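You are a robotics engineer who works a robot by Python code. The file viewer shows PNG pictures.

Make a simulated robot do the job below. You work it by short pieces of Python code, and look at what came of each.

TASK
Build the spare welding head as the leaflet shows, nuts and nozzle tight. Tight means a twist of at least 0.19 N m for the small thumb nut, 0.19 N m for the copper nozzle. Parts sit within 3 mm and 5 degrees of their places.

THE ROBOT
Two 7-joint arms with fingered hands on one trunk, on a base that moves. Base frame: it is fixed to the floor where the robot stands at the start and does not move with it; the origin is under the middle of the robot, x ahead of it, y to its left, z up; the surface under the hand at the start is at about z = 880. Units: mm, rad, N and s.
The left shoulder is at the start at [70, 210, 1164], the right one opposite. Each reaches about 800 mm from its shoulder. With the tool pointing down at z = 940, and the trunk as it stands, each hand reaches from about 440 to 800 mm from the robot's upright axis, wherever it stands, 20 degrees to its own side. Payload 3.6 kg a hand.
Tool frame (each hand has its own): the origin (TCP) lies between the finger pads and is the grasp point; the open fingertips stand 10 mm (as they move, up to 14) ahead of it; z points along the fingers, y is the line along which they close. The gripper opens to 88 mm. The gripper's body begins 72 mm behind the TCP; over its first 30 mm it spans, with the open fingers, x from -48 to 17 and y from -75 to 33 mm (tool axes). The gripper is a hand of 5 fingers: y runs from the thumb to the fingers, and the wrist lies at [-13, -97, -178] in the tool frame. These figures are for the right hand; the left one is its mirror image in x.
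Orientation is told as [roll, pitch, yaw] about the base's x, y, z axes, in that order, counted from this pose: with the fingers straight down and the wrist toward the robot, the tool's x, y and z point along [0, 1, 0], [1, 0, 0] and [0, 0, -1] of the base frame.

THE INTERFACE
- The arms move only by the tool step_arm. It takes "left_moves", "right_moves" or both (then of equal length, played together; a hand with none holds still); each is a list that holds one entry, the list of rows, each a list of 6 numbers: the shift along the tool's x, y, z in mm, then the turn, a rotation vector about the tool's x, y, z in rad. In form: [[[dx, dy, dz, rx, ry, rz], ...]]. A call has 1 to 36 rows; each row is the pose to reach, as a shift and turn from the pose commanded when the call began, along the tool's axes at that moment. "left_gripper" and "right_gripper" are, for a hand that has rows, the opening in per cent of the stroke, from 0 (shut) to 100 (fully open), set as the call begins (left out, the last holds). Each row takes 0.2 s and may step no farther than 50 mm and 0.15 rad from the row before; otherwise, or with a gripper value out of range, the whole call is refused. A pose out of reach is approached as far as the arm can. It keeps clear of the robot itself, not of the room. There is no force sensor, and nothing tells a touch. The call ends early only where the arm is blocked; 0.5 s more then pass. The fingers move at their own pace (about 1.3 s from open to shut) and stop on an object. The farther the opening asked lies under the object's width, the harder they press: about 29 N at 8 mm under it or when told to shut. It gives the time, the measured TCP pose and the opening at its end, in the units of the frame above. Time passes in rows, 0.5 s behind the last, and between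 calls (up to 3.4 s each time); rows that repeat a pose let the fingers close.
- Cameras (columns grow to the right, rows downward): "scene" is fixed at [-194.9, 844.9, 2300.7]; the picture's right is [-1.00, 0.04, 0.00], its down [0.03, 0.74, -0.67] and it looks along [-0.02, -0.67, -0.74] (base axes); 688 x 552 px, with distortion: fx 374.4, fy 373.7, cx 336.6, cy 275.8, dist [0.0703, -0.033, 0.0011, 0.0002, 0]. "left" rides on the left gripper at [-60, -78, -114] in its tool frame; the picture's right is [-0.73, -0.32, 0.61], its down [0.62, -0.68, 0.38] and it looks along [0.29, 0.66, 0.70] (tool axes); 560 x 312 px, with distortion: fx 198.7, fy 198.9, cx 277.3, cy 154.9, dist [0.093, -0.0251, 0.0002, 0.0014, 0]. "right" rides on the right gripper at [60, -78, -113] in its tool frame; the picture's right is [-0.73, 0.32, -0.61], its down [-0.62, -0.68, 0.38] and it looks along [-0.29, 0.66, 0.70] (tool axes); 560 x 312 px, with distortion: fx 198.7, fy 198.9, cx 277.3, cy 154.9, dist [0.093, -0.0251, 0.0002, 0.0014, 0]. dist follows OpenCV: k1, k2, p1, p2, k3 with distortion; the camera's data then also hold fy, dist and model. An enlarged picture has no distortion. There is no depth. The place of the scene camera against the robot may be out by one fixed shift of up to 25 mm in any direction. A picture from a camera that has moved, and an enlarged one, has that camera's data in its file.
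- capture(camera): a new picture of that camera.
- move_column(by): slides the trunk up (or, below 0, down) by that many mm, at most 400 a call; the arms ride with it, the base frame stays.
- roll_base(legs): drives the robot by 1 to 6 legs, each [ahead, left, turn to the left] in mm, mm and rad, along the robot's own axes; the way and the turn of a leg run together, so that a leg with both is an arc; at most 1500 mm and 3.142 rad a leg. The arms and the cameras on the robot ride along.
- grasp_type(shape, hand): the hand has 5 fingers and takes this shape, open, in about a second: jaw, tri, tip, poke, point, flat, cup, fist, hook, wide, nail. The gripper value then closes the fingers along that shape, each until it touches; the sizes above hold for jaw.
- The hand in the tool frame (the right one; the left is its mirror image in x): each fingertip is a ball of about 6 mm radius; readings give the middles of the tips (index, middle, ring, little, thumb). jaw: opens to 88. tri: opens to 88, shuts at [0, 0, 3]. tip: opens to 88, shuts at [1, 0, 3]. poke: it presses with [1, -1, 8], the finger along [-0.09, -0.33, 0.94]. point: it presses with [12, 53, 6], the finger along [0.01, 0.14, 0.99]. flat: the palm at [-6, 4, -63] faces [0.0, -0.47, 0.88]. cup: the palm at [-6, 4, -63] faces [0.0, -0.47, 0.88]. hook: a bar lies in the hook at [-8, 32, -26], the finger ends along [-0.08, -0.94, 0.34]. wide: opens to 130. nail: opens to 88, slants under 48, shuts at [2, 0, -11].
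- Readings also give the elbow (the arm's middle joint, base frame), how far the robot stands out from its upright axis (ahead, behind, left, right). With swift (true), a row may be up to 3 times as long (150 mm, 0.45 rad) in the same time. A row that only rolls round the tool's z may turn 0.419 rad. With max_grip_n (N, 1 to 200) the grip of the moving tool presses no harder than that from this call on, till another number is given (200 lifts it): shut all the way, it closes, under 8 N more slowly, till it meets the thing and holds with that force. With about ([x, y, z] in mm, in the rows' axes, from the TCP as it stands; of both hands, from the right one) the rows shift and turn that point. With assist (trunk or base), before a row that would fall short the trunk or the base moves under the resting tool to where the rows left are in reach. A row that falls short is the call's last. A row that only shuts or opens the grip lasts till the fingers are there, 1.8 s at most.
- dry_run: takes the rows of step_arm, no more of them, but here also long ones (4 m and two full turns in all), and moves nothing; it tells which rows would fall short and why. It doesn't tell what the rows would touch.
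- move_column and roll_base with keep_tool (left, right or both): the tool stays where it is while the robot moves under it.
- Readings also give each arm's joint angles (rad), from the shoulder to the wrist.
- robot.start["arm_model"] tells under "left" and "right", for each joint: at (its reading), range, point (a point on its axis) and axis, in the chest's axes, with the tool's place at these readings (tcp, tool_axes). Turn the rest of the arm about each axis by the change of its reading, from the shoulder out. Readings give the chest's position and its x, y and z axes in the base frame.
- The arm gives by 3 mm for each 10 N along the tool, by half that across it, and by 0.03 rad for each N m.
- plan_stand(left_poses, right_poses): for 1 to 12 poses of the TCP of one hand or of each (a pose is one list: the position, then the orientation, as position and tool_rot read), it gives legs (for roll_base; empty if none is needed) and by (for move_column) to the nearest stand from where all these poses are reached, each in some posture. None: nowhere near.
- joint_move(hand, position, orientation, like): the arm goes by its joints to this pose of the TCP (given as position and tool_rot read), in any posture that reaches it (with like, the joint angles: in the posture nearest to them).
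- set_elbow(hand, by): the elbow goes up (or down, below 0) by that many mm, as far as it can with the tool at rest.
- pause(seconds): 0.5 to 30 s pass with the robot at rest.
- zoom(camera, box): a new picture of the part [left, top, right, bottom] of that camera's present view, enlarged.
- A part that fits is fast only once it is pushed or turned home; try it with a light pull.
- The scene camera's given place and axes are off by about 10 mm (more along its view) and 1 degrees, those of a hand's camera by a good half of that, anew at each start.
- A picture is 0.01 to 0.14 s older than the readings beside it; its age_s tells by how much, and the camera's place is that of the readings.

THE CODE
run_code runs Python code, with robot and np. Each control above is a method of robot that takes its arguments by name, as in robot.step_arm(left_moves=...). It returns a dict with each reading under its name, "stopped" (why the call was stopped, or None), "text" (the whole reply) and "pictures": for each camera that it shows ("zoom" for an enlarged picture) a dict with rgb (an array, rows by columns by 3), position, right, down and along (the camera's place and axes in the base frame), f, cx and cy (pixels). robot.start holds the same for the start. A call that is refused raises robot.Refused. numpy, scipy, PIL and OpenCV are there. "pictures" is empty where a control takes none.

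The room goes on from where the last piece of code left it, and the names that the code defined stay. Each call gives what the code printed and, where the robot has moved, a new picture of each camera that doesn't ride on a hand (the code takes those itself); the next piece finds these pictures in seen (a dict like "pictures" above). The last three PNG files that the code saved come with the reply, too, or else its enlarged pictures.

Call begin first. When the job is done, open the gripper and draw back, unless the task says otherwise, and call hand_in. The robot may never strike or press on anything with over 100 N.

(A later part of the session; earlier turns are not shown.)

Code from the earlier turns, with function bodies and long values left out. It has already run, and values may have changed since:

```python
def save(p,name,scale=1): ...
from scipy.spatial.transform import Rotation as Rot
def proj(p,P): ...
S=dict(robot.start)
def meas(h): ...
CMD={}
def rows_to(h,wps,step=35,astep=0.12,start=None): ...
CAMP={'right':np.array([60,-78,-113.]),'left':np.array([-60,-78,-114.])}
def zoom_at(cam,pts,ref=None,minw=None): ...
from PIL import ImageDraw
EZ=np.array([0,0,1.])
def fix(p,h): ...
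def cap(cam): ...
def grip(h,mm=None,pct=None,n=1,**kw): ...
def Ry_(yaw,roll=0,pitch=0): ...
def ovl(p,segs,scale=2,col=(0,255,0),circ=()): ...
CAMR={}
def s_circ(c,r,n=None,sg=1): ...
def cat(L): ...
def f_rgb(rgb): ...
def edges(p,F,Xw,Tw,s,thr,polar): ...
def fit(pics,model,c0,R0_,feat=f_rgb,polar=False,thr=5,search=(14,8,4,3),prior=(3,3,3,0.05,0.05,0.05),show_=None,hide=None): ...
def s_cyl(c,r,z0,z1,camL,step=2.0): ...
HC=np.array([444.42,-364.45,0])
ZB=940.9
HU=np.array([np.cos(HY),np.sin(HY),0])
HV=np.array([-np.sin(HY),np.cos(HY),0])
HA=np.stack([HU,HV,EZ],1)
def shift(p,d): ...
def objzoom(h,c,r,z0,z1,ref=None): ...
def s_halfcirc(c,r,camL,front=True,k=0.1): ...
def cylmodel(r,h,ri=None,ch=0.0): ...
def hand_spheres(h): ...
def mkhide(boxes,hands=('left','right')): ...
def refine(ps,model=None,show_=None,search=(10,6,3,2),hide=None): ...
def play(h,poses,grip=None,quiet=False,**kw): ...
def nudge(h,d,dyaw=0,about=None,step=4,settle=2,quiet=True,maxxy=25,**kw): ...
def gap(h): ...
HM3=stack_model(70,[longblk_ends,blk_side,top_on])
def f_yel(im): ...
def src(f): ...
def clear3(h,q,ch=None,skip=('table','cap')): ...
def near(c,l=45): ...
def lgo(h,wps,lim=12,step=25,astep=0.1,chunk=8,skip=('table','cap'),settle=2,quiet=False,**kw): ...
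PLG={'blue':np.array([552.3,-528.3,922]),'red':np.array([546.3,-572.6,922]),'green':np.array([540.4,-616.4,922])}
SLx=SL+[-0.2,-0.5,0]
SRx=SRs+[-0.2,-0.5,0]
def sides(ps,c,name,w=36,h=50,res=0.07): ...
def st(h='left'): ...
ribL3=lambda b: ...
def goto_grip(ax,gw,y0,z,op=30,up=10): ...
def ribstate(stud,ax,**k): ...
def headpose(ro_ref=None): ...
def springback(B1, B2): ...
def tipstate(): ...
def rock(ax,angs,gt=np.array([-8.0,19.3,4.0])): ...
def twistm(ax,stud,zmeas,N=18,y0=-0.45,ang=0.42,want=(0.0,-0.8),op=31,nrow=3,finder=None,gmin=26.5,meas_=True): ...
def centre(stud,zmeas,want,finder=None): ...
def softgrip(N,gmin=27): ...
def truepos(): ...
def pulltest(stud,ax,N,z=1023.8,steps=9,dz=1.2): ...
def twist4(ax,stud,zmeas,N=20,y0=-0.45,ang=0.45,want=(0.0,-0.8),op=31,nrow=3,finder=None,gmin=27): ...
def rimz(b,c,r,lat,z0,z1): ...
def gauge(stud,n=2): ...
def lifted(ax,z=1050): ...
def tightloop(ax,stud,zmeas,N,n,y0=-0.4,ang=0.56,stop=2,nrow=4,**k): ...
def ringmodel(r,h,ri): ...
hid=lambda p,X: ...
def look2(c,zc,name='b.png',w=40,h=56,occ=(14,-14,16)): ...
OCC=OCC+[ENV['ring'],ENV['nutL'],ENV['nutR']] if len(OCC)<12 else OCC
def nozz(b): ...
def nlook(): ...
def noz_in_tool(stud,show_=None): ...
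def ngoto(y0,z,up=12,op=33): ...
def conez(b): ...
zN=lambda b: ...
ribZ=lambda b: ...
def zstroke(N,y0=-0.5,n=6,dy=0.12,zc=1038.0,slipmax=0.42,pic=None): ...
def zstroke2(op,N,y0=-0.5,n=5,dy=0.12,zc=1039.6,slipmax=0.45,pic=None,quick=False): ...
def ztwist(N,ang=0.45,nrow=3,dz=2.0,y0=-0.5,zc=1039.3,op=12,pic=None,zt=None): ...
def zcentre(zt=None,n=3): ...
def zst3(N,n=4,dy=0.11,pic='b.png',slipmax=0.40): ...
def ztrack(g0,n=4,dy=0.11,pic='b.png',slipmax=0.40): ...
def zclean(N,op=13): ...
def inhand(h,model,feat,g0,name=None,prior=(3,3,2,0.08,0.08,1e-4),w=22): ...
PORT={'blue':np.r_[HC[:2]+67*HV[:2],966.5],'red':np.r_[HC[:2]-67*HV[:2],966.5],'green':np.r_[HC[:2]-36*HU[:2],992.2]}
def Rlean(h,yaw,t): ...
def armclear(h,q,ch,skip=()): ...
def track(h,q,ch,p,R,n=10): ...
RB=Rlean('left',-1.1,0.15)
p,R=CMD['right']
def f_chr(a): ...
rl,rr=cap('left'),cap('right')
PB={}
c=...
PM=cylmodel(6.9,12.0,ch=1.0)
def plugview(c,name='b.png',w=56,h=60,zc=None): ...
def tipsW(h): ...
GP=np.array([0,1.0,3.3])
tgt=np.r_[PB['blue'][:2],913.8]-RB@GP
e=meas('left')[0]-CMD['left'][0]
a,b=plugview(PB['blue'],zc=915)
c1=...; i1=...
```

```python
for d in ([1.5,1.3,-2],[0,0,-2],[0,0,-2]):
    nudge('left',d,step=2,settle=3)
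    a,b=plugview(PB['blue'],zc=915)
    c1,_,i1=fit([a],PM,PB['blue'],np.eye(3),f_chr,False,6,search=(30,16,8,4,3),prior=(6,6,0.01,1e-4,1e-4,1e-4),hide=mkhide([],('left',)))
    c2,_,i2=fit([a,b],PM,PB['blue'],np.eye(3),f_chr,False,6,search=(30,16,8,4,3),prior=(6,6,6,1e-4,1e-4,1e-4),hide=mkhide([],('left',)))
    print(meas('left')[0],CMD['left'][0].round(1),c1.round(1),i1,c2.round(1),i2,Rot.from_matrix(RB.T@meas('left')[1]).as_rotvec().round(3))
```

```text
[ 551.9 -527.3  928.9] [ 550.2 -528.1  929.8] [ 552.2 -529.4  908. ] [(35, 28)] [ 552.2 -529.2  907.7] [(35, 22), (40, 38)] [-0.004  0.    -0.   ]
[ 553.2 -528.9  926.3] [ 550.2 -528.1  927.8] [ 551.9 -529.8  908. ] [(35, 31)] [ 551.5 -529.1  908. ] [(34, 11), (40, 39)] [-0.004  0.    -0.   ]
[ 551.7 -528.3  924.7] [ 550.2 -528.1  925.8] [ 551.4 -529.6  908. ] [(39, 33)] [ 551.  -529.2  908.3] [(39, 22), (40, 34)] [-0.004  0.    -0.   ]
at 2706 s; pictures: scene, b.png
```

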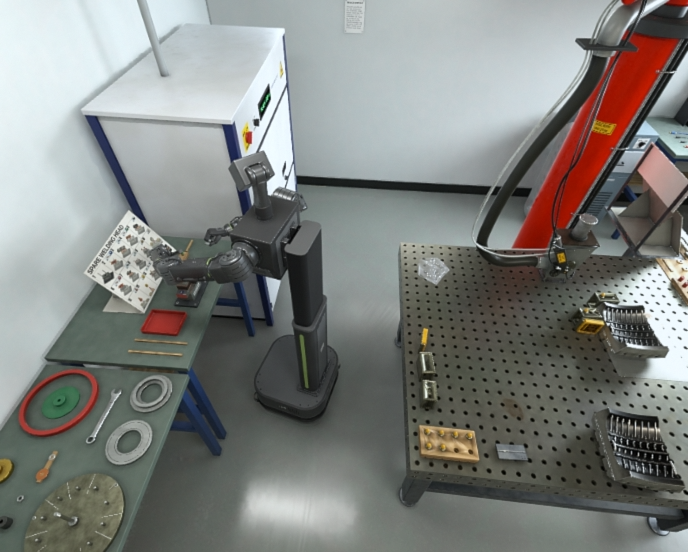

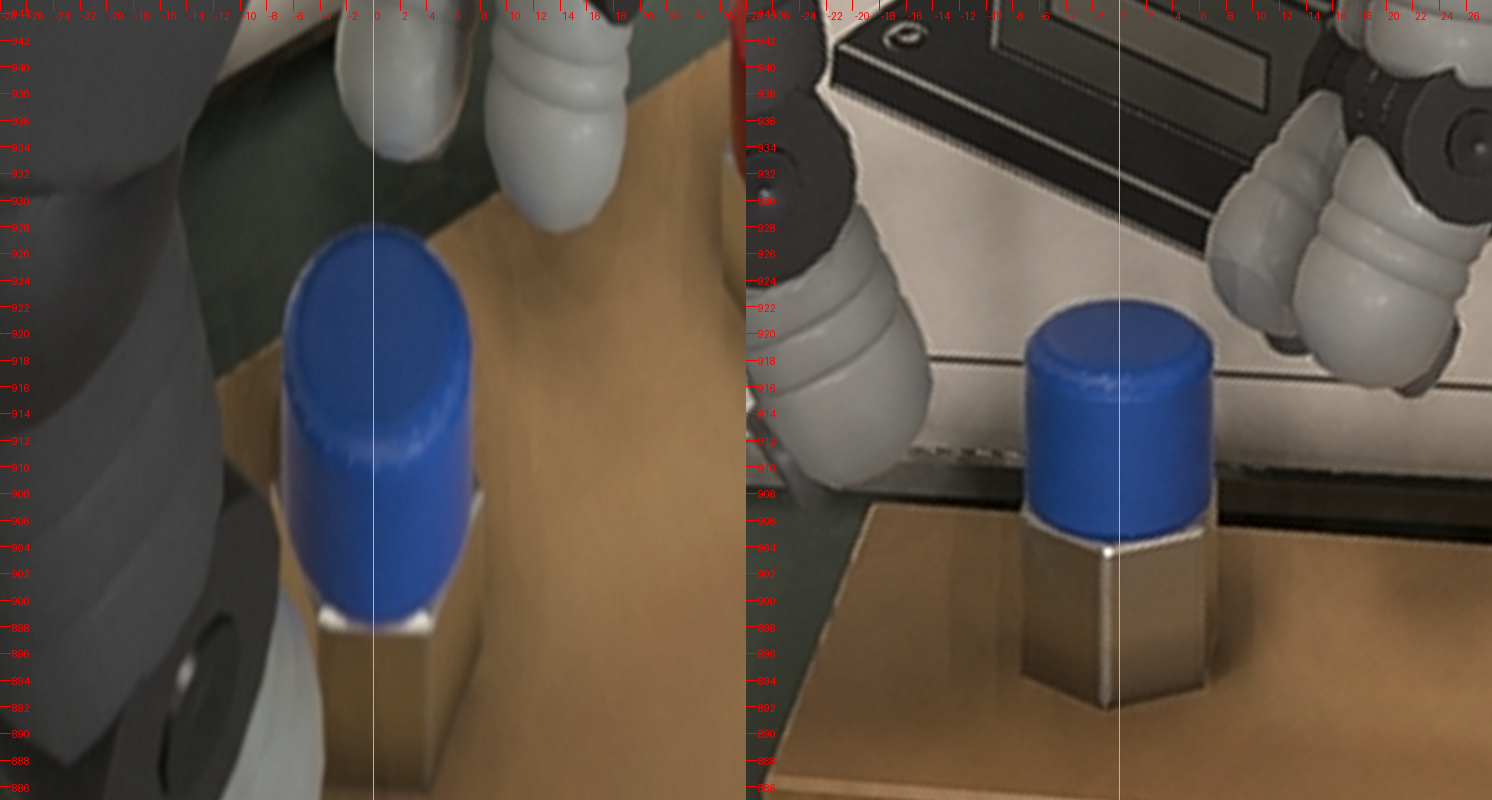

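```python
nudge('left',[-0.6,0,-7.6],step=3,settle=2)
print(near(clear3('left',np.array(S['left_joint angles'])),45))
grip('left',pct=0,n=4,max_grip_n=5); st(); print(tipsW('left').round(1))
a,b=plugview(PB['blue'],zc=912)
```

```text
{'leaf': (21.7, 'fing'), 'parts': (-11.6, 'thumb'), 'blk2': (44.7, 'cam'), 'nutR': (39.2, 'cam'), 'noztip': (42.3, 'fore'), 'capon': (37.1, 'fore')}
left opening 6.3 [[-7.6, 7.5, 2.5], [6.8, 10.2, 4.2], [-0.1, -11.3, 2.9]]
t 2709.3 tcp [ 550.9 -527.9  918.2] cmd [ 549.6 -528.1  918.2] yaw -1.099 cmd -1.100 gap 20.1 q [ 1.21  0.14 -1.74  0.79  1.72 -0.52 -0.15]
[[ 547.3 -538.2  916.9]
 [ 561.  -534.2  913.1]
 [ 545.3 -518.1  915.3]]
at 2709 s; pictures: scene, b.png
```

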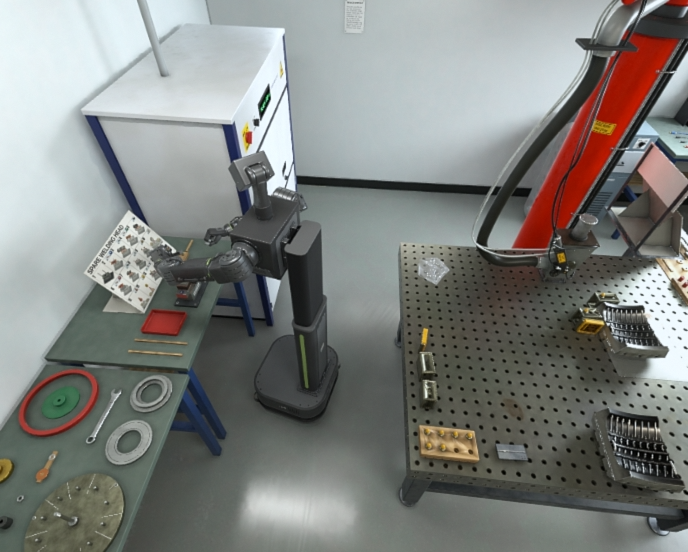

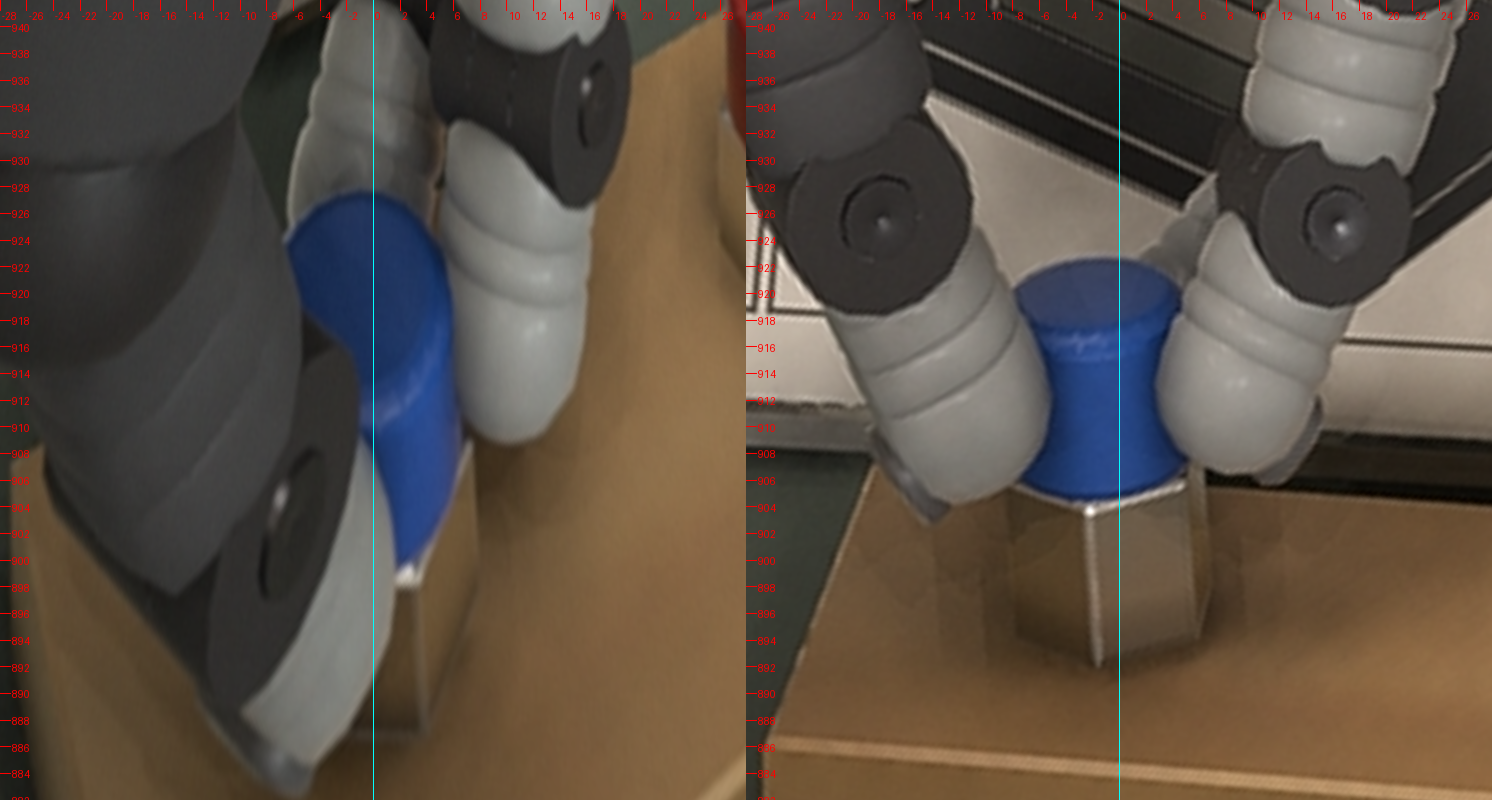

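```python
nudge('left',[0,0.6,7],step=2.5,settle=1); a,b=plugview(PB['blue'],'a.png',zc=914)
nudge('left',[0,0,14],step=4,settle=1); st(); a,b=plugview(PB['blue'],'b.png',zc=918,h=64)
```

```text
t 2711.7 tcp [ 551.8 -527.4  937.9] cmd [ 549.6 -527.5  939.2] yaw -1.097 cmd -1.100 gap 19.9 q [ 1.28  0.18 -1.81  0.88  1.73 -0.52 -0.06]
at 2712 s; pictures: scene, a.png, b.png
```

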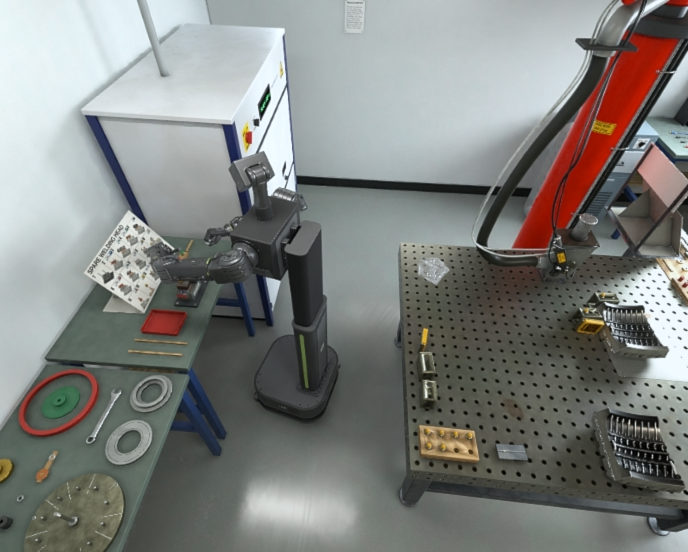

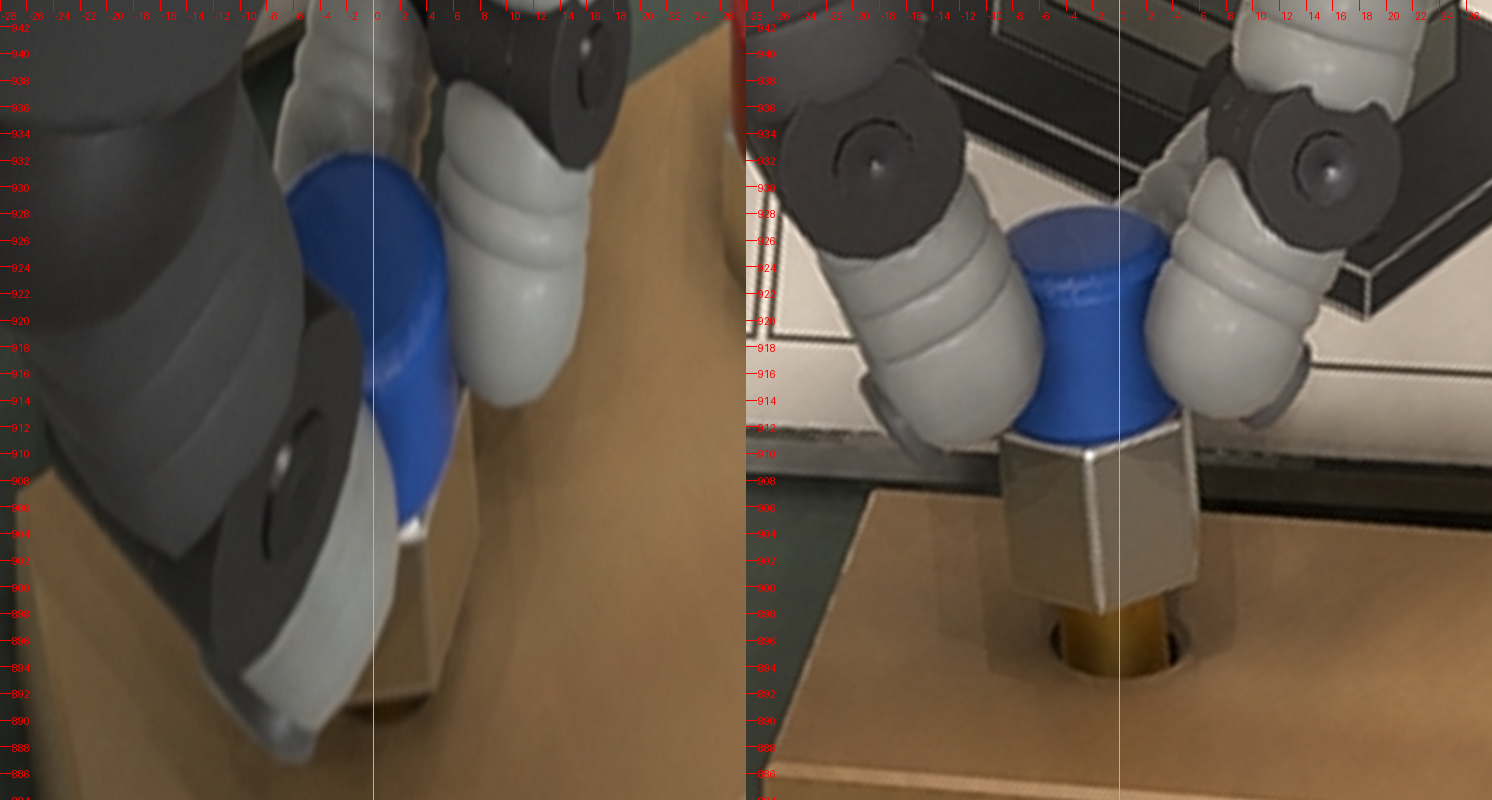

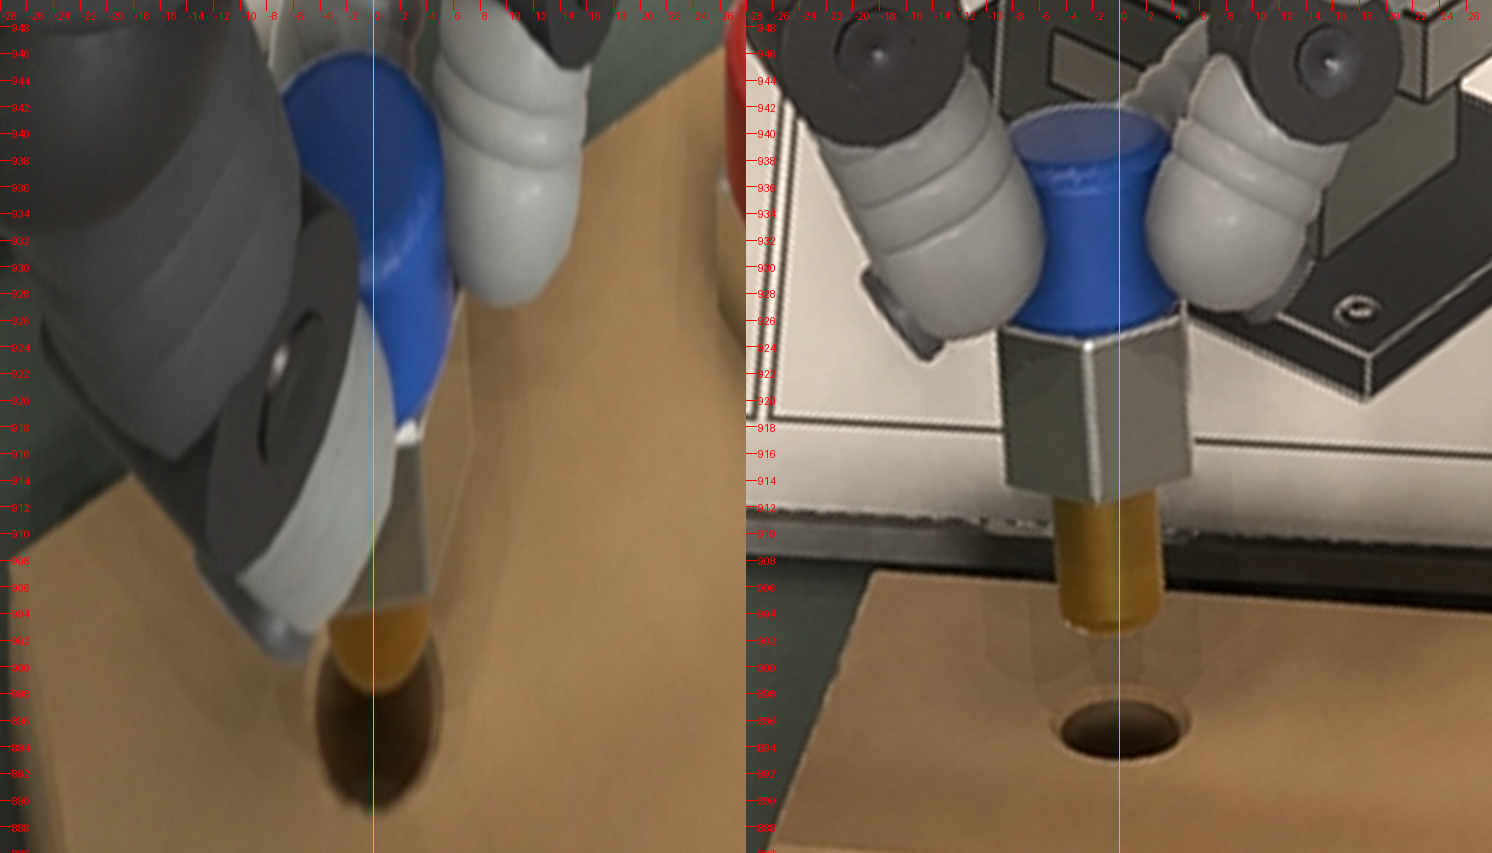

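```python
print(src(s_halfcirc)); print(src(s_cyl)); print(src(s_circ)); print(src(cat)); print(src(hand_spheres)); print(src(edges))
def PLM(camL):
    el=camL[2]/np.linalg.norm(camL[:2]); zt=max(2.5,11.5-6.5*max(el,0))
    L=[s_halfcirc([0,0,0.45],3.75,camL,True),s_cyl((0,0),4.0,1.2,zt,camL,0.7),s_halfcirc([0,0,35.4],6.6,camL,False),s_cyl((0,0),7.0,25,34.5,camL,1.2),s_halfcirc([0,0,24.1],6.9,camL,True)]
    return cat(L)
c,Rp,info=fit([a,b],PLM,np.array([551.5,-528.5,903.5]),np.eye(3),f_rgb,False,4,search=(16,10,6,4,3),prior=(3,3,3,0.1,0.1,1e-4),show_='a.png',hide=mkhide([],('left',)))
p,R=meas('left'); gP=(R.T@(c-p),R.T@Rp); print(c,Rp[:,2],info,gP[0],gP[1][:,2])
```

```text
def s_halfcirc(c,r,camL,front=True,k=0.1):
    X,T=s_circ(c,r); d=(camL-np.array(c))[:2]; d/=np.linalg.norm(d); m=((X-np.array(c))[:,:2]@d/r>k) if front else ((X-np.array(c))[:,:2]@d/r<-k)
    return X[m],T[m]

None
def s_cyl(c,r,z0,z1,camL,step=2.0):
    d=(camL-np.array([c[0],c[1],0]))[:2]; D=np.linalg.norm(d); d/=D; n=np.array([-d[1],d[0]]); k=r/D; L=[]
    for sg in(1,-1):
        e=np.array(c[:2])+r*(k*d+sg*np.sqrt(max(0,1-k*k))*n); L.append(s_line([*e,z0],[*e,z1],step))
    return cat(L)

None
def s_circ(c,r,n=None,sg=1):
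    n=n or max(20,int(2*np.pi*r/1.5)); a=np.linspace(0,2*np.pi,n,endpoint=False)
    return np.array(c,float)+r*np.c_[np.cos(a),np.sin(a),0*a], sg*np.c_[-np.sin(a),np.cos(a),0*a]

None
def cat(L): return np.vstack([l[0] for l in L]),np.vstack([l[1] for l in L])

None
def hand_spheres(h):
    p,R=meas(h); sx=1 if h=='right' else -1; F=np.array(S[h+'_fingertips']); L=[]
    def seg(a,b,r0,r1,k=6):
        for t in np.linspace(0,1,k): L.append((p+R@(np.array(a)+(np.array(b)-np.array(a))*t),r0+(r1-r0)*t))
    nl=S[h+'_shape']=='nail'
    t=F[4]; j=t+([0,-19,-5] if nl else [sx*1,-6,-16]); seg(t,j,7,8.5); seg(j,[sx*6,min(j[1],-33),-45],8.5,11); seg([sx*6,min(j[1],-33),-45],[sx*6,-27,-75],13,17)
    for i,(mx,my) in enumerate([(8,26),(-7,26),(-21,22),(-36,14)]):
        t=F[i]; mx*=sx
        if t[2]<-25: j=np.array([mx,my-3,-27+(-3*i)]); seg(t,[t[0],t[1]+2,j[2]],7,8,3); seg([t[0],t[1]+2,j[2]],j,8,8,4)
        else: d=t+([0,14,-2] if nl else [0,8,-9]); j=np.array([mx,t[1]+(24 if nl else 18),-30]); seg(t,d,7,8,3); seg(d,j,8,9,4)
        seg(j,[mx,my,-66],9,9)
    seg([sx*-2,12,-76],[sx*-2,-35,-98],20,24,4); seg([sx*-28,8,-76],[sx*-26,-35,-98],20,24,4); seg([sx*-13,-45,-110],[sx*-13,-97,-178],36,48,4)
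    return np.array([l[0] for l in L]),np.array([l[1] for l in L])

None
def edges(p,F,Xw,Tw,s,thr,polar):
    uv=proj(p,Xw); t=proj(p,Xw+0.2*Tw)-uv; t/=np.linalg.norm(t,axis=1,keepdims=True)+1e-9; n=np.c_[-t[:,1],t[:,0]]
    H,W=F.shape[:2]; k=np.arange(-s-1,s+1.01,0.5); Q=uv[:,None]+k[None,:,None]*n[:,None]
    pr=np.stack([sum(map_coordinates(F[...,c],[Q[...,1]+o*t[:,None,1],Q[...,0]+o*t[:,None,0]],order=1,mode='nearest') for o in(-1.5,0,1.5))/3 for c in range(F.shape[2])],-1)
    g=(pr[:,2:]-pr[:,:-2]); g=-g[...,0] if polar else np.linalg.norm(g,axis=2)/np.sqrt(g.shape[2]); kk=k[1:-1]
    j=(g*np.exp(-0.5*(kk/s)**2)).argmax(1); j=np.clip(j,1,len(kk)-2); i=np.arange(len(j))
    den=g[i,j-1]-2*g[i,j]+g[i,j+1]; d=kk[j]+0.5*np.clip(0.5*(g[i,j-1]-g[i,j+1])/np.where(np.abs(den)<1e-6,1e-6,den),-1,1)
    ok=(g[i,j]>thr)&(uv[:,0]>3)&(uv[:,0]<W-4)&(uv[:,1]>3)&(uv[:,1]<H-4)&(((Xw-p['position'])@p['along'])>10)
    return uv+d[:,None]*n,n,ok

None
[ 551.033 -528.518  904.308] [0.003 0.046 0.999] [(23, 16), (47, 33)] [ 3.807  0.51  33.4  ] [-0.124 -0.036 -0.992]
at 2712 s; pictures: a.png
```

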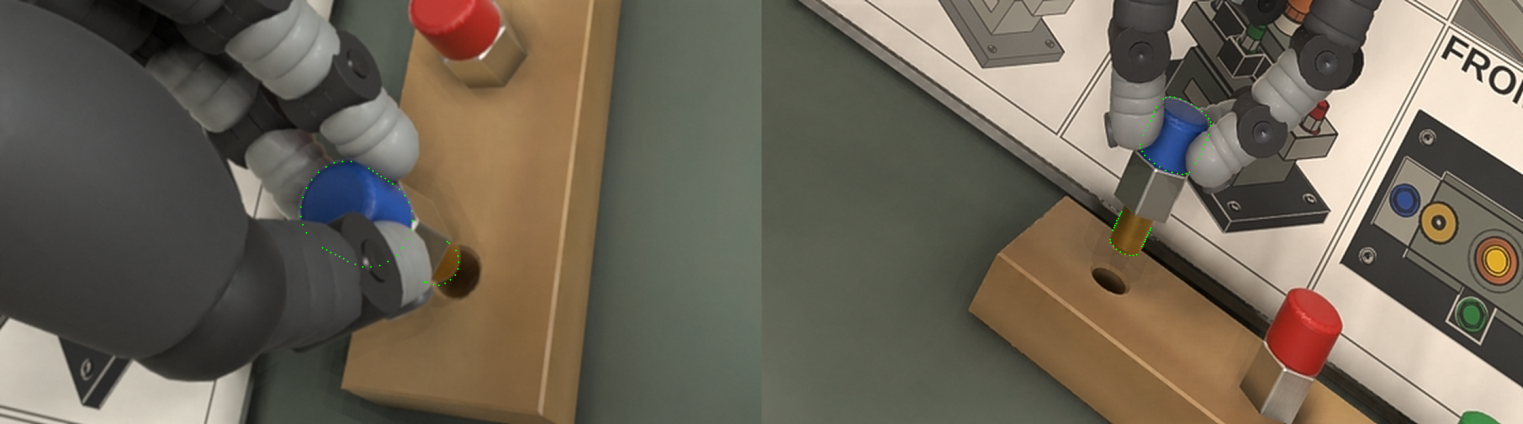

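```python
def upright(g,yaw):
    R=Ry_(yaw); ax=R@g[1][:,2]; return Rot.align_vectors([[0,0,1.]],[ax])[0].as_matrix()@R
def tipto(g,c,yaw): R=upright(g,yaw); return np.array(c,float)-R@g[0],R
wp=[tipto(gP,[551,-528,990],-1.1),tipto(gP,[540,-440,1050],-0.9),tipto(gP,[525,-330,1050],-0.45),tipto(gP,[490,-285,1045],-0.15),tipto(gP,np.r_[PORT['blue'][:2]+[0,6],1030],-0.12)]
lgo('left',wp,lim=20,step=22,skip=('table','cap','parts'))
def plugin(h,g,name='a.png',o=None,prior=(2,2,1.0,0.08,0.08,1e-4)):
    p,R=meas(h); c=p+R@g[0]; Rc=R@g[1]; pts=[c+Rc@np.array([a,b,z]) for a in(-14,14) for b in(-14,14) for z in(-8,40)]
    ps=[zoom_at(h,pts)]+([zoom_at(o,pts)] if o else [])
    c2,R2,info=fit(ps,PLM,c,Rc,f_rgb,False,4,search=(16,10,6,4,3),prior=prior,show_=name,hide=mkhide(OCC,(h,)))
    g2=(R.T@(c2-p),R.T@R2); print('tip in tool',g2[0].round(1),'axis',g2[1][:,2].round(3),'world',c2.round(1),R2[:,2].round(3),info,'gap',gap(h)); return g2
gP2=plugin('left',gP,'a.png','right')
```

```text
left t 2718.1 W [ 112.5  472.9 1062. ] err [ 0.7  0.2 -1.6] gap 20.9 q [ 1.72  0.92 -2.06  2.31  0.72 -1.24  1.91] {'leaf': 41.5, 'studL': 40.2, 'nutL': 33.7}
tip in tool [ 2.9  0.9 33.1] axis [-0.071 -0.02  -0.997] world [ 454.4 -292.8 1028.8] [0.016 0.054 0.998] [(22, 18), (56, 41)] gap 20.9
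at 2718 s; pictures: scene, a.png
```

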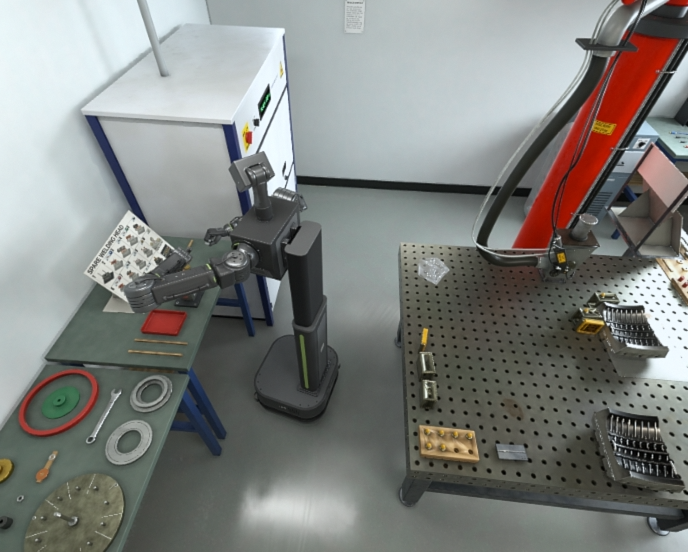

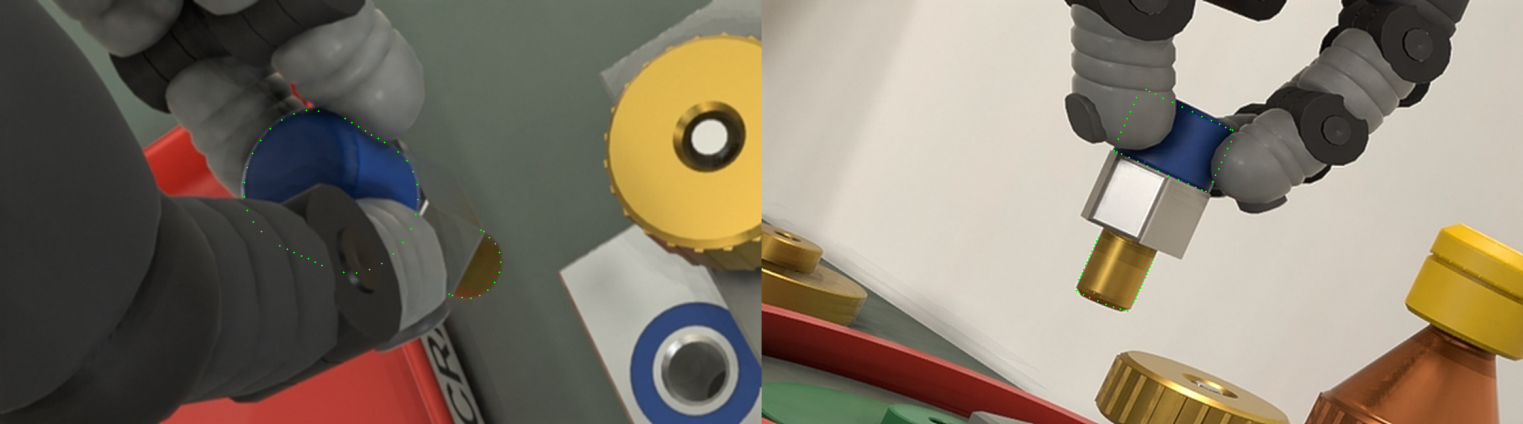

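```python
def PTM(camL): return cat([s_circ([0,0,0],9.0,40),s_circ([0,0,0],5.6,28)])
def portfit(h,k,name=None,extra=()):
    z=objzoom(h,PORT[k],16,PORT[k][2]-2,PORT[k][2]+6)
    c,_,info=fit([z],PTM,PORT[k],np.eye(3),f_rgb,False,5,search=(30,14,8,4,3),prior=(4,4,0.01,1e-4,1e-4,1e-4),show_=name,hide=mkhide(list(extra),(h,)))
    print('port',c.round(2),(c-PORT[k]).round(2),info); return c,z
c,z=portfit('left','blue','a.png')
gP=gP2; e=meas('left')[0]-CMD['left'][0]
p,R=tipto(gP,PORT['blue']+2.5*HV+[0,0,13],-0.10)
ps=rows_to('left',[(np.r_[p[:2]+1.5*HV[:2],CMD['left'][0][2]-10],R),(p-[0.7,0,-1.2],R)],12,0.05); r=play('left',ps+[ps[-1]]*2,quiet=True); st()
gP2=plugin('left',gP,'b.png'); c,z=portfit('left','blue','c.png')
```

```text
port [ 452.94 -297.41  966.5 ] [-0.23  0.62  0.  ] [(57, 26)]
t 2719.8 tcp [ 454.4 -295.4 1012.1] cmd [ 452.5 -296.  1013.9] yaw -0.100 cmd -0.101 gap 20.9 q [ 1.63  0.81 -2.12  2.23  0.61 -1.28  2.01]
tip in tool [ 1.1 -0.7 33.6] axis [-0.067 -0.051 -0.996] world [ 452.9 -296.5  978.5] [-0.029  0.005  1.   ] [(23, 17)] gap 20.9
port [ 452.58 -297.87  966.5 ] [-0.6   0.15  0.  ] [(36, 25)]
at 2720 s; pictures: scene, a.png, b.png, c.png
```

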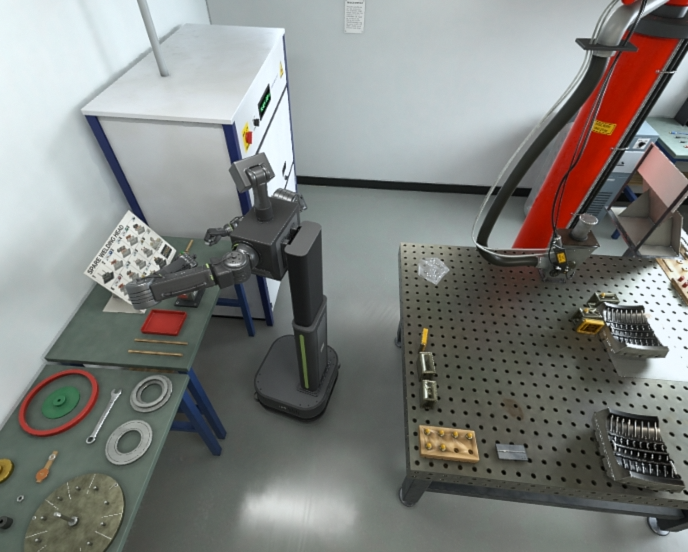

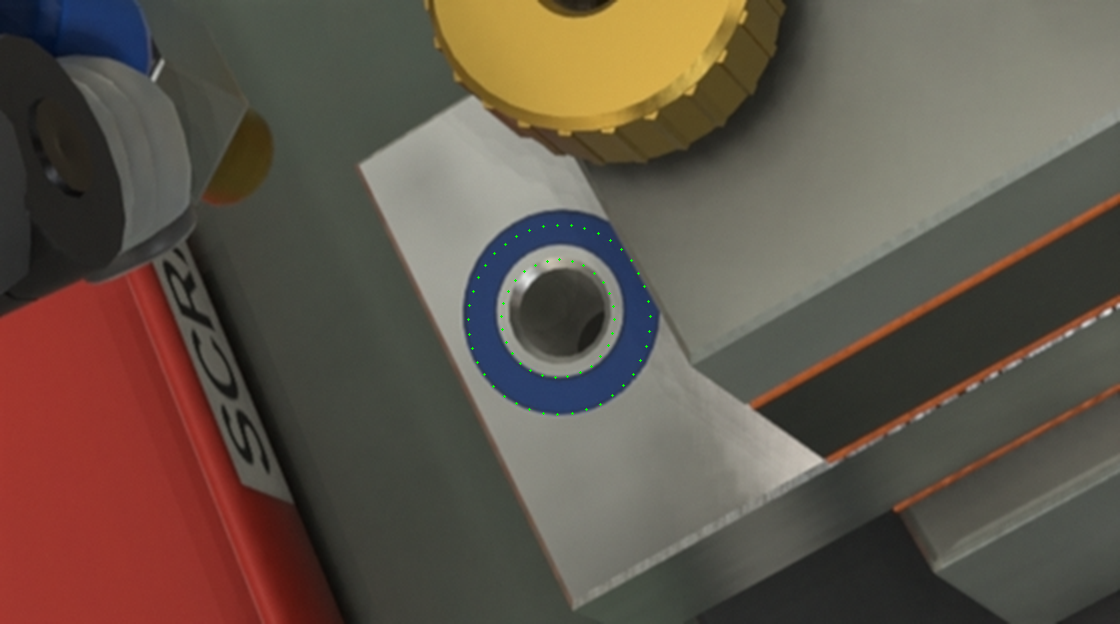

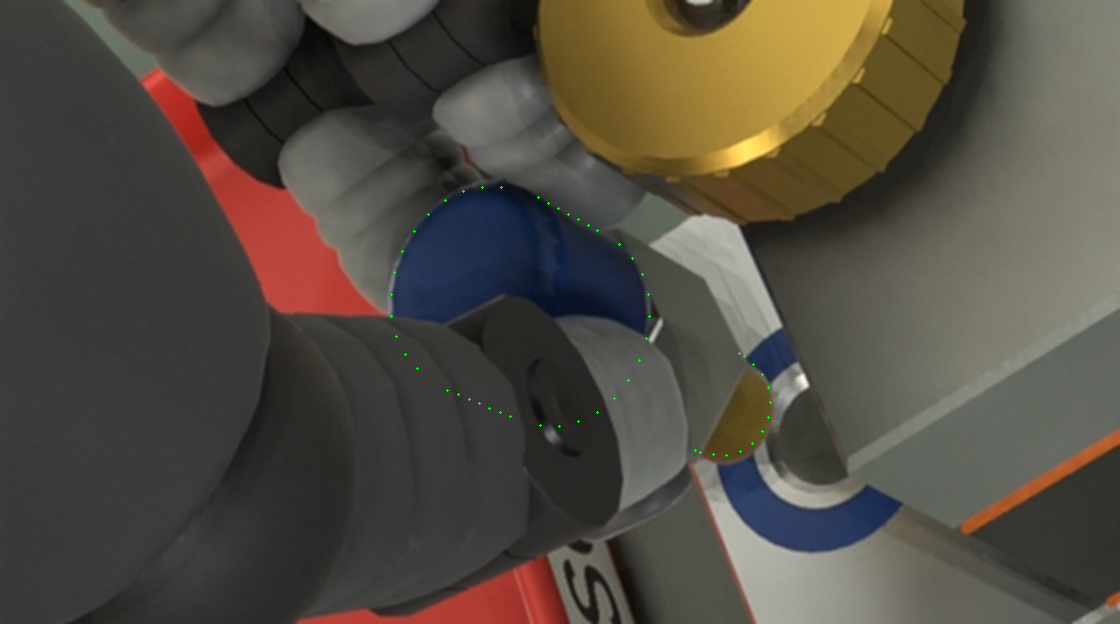

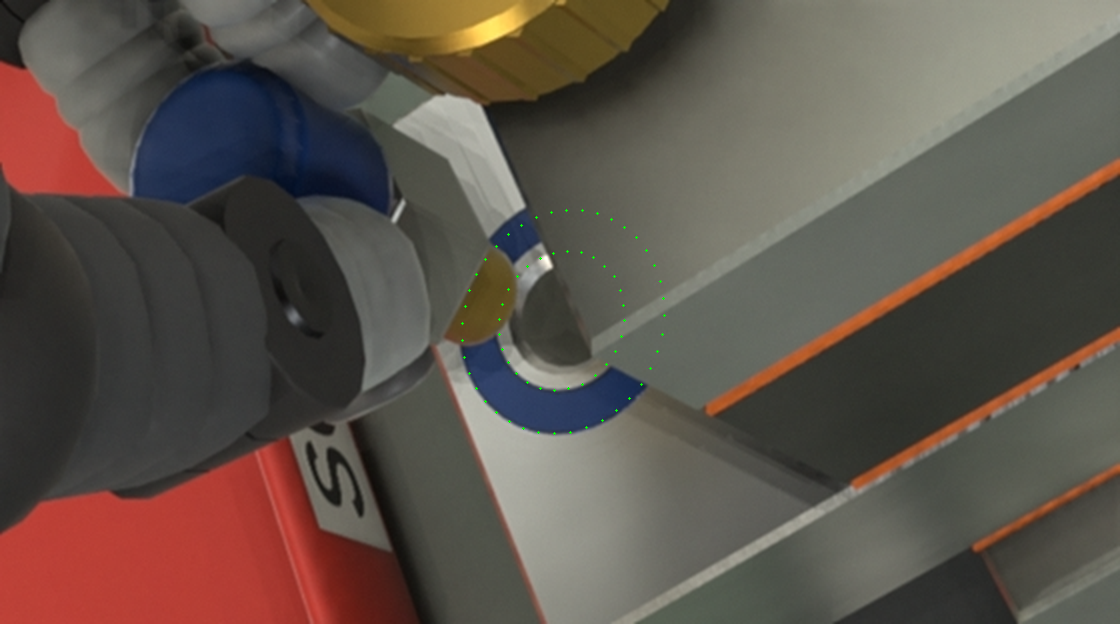

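```python
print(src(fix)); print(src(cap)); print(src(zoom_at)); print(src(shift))
def PTM(camL): return cat([s_circ([0,0,0],9.6,44),s_circ([0,0,0],6.2,32)])
def toolof(z,h):
    Rc=np.c_[z['right'],z['down'],z['along']]; R=Rc@CAMR[h].T; return np.array(z['position'])-R@CAMP[h],R
HB=[(HC*[1,1,0],HA,np.array([-24.3,-52.3,968.]),np.array([24.3,52.3,1010.]))]+[(np.r_[s[:2],1014.],HA,np.array([-11,-11,0.]),np.array([11,11,11.5])) for s in (SLx,SRx)]
def pinport(h,k,g,name='a.png',zprior=0.15):
    ref=cap(h); p,R=meas(h); c=p+R@g[0]; Rc=R@g[1]
    B=zoom_at(h,[HC+HU*a+HV*b+EZ*c_ for a in(-46,26) for b in(-80,80) for c_ in(950,1030)],ref)
    z=zoom_at(h,[c+Rc@np.array([a,b,zz]) for a in(-10,10) for b in(-10,10) for zz in(0,38)]+[PORT[k]+[a,b,0] for a in(-11,11) for b in(-11,11)],ref)
    p,R=toolof(z,h); c=p+R@g[0]; Rc=R@g[1]
    c2,R2,i1=fit([z],PLM,c,Rc,f_rgb,False,4,search=(14,8,6,4,3),prior=(2,2,zprior,0.06,0.06,1e-4),hide=mkhide(HB,(h,)))
    pb=[(c2,R2,np.array([-4.5,-4.5,0]),np.array([4.5,4.5,12])),(c2,R2,np.array([-8,-8,12]),np.array([8,8,36]))]
    cp,_,i2=fit([z],PTM,PORT[k],np.eye(3),f_rgb,False,5,search=(24,12,6,4,3),prior=(4,4,0.01,1e-4,1e-4,1e-4),hide=mkhide(HB+pb,(h,)))
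    ch_,_,i3=fit([B],HM3,HC+[0,0,ZB],HA,search=(10,6,3,2),prior=(2,2,2,1e-4,1e-4,1e-4),hide=mkhide(OCC+pb,(h,))); dh=HC+[0,0,ZB]-ch_
    im=ovl(z,[],2); d=ImageDraw.Draw(im)
    for M,cc,RR,col in((PLM,c2,R2,(0,255,0)),(PTM,cp,np.eye(3),(255,0,255))):
        XX,_=M(RR.T@(z['position']-cc))
        for u,v in (proj(z,cc+XX@RR.T)+0.5)*2-0.5: d.ellipse([u-1,v-1,u+1,v+1],fill=col)
    im.save(name); g2=(R.T@(c2-p),R.T@R2)
    print('tip tool',g2[0].round(1),'axis tool',g2[1][:,2].round(3),'axis W',R2[:,2].round(3),i1,'| port',(cp-PORT[k]).round(2),i2,'| head shift',dh.round(2),i3)
    print('  tip-port (own)',(c2-cp).round(2),' tip-port (head fit)',(c2+dh-PORT[k]).round(2),'gap',gap(h),np.array(S[h+'_fingertips'])[[0,1,4]].tolist())
    return g2,c2-cp,c2+dh-PORT[k]
gP=(np.array([2.0,0,33.3]),gP2[1])
gP,d1,d2=pinport('left','blue',gP)
```

```text
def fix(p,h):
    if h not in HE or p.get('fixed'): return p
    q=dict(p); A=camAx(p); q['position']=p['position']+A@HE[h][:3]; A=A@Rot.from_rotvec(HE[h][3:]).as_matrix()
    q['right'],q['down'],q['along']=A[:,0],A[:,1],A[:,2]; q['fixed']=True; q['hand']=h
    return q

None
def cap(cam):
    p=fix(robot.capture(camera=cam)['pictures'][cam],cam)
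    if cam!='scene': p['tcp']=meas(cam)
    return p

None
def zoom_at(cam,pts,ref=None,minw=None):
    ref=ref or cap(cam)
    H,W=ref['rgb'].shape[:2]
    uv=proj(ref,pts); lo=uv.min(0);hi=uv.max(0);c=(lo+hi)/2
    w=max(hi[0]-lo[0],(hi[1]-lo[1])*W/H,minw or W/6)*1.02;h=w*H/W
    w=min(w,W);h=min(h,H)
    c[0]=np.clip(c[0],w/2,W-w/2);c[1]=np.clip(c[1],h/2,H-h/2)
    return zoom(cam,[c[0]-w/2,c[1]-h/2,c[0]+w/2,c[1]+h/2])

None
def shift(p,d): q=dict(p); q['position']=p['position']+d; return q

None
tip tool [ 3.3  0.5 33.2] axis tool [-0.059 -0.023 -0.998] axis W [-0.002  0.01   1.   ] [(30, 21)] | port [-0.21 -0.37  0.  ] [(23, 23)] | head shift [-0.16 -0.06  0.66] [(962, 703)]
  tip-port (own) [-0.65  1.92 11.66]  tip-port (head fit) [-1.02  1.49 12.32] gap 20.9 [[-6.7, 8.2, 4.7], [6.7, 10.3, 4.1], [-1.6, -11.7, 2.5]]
at 2720 s; pictures: a.png
```

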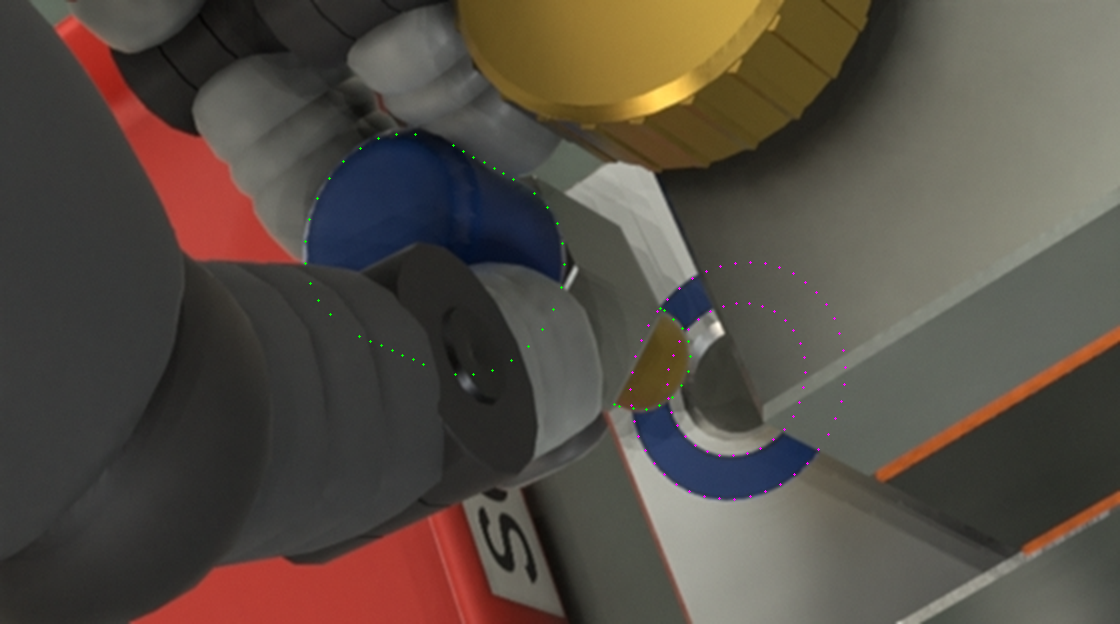

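```python
nudge('left',[0.8,-1.6,-9.8],step=4,settle=2)
gP,d1,d2=pinport('left','blue',gP)
```

```text
tip tool [ 3.3  0.4 33.2] axis tool [-0.064 -0.018 -0.998] axis W [0.003 0.005 1.   ] [(16, 13)] | port [ 0.24 -0.22  0.  ] [(19, 19)] | head shift [-0.15 -0.06 -0.65] [(955, 664)]
  tip-port (own) [0.87 0.01 4.38]  tip-port (head fit) [ 0.96 -0.28  3.73] gap 21.1 [[-8.4, 8.4, 3.9], [6.7, 10.3, 4.1], [-1.6, -11.7, 2.5]]
at 2721 s; pictures: scene, a.png
```

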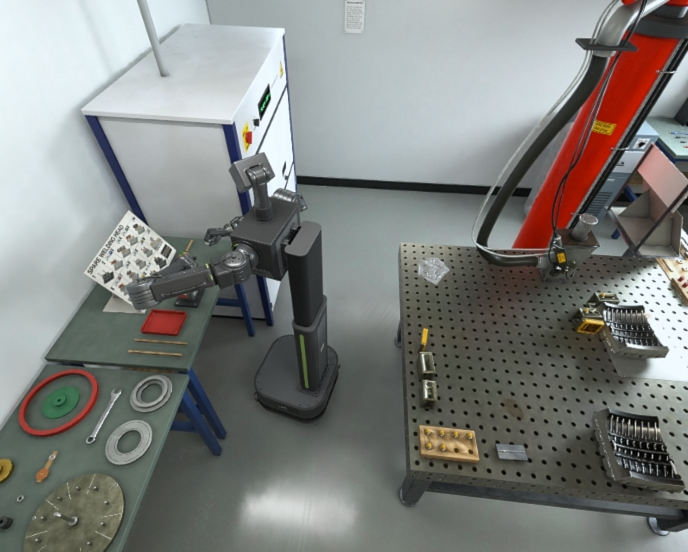

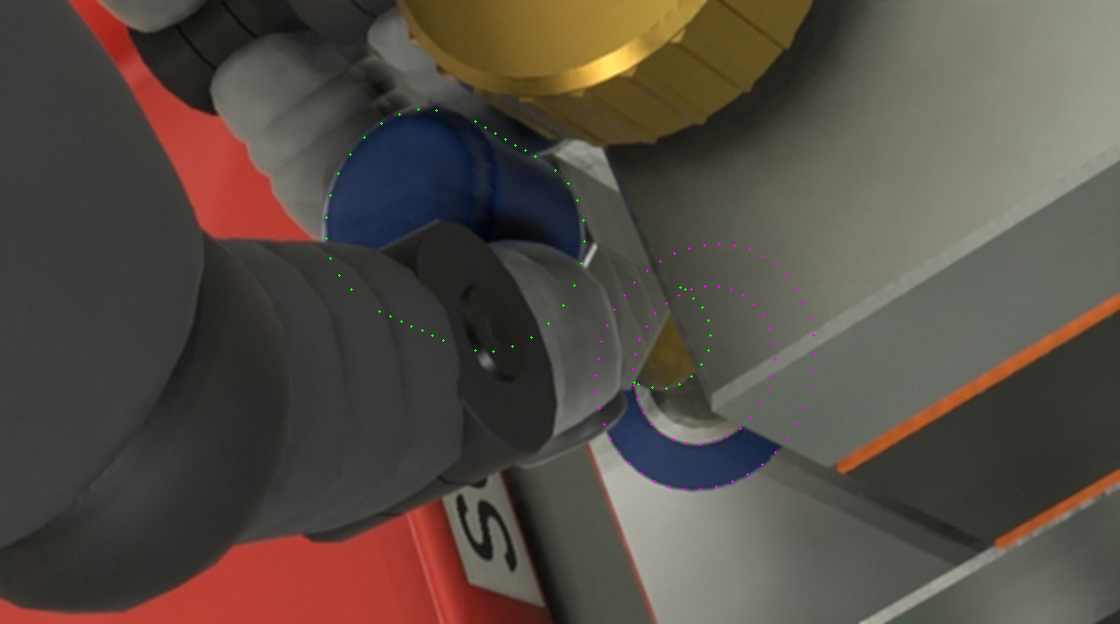

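```python
nudge('left',[-1.1,0,-2.5],step=2,settle=2)
gP,d1,d2=pinport('left','blue',gP,'a.png')
nudge('left',[0,0,-4],step=1.4,settle=2); st()
gP,d1,d2=pinport('left','blue',gP,'b.png')
```

```text
tip tool [ 4.6  0.9 33.1] axis tool [-0.087 -0.012 -0.996] axis W [ 0.007 -0.019  1.   ] [(16, 10)] | port [1.61 1.43 0.  ] [(20, 20)] | head shift [-1.14 -1.54 -1.06] [(942, 668)]
  tip-port (own) [-0.1   1.86  2.46]  tip-port (head fit) [0.37 1.75 1.4 ] gap 16.6 [[-7.3, 6.6, 2.8], [7.7, 8.8, 3.3], [0.3, -8.9, 2.2]]
t 2723.9 tcp [ 453.9 -297.3  998.8] cmd [ 452.2 -297.6  997.6] yaw -0.098 cmd -0.101 gap 11.4 q [ 1.59  0.8  -2.12  2.2   0.58 -1.27  2.02]
tip tool [ 3.7  0.2 33.2] axis tool [-0.083 -0.001 -0.997] axis W [ 0.016 -0.016  1.   ] [(6, 3)] | port [1.65 1.37 0.  ] [(15, 13)] | head shift [-1.17 -1.33 -1.2 ] [(942, 691)]
  tip-port (own) [-0.73 -0.24 -0.25]  tip-port (head fit) [-0.25 -0.2  -1.46] gap 11.4 [[-7.1, 3.0, 2.2], [7.0, 8.0, 3.2], [-0.9, -5.9, 0.5]]
at 2724 s; pictures: scene, a.png, b.png
```

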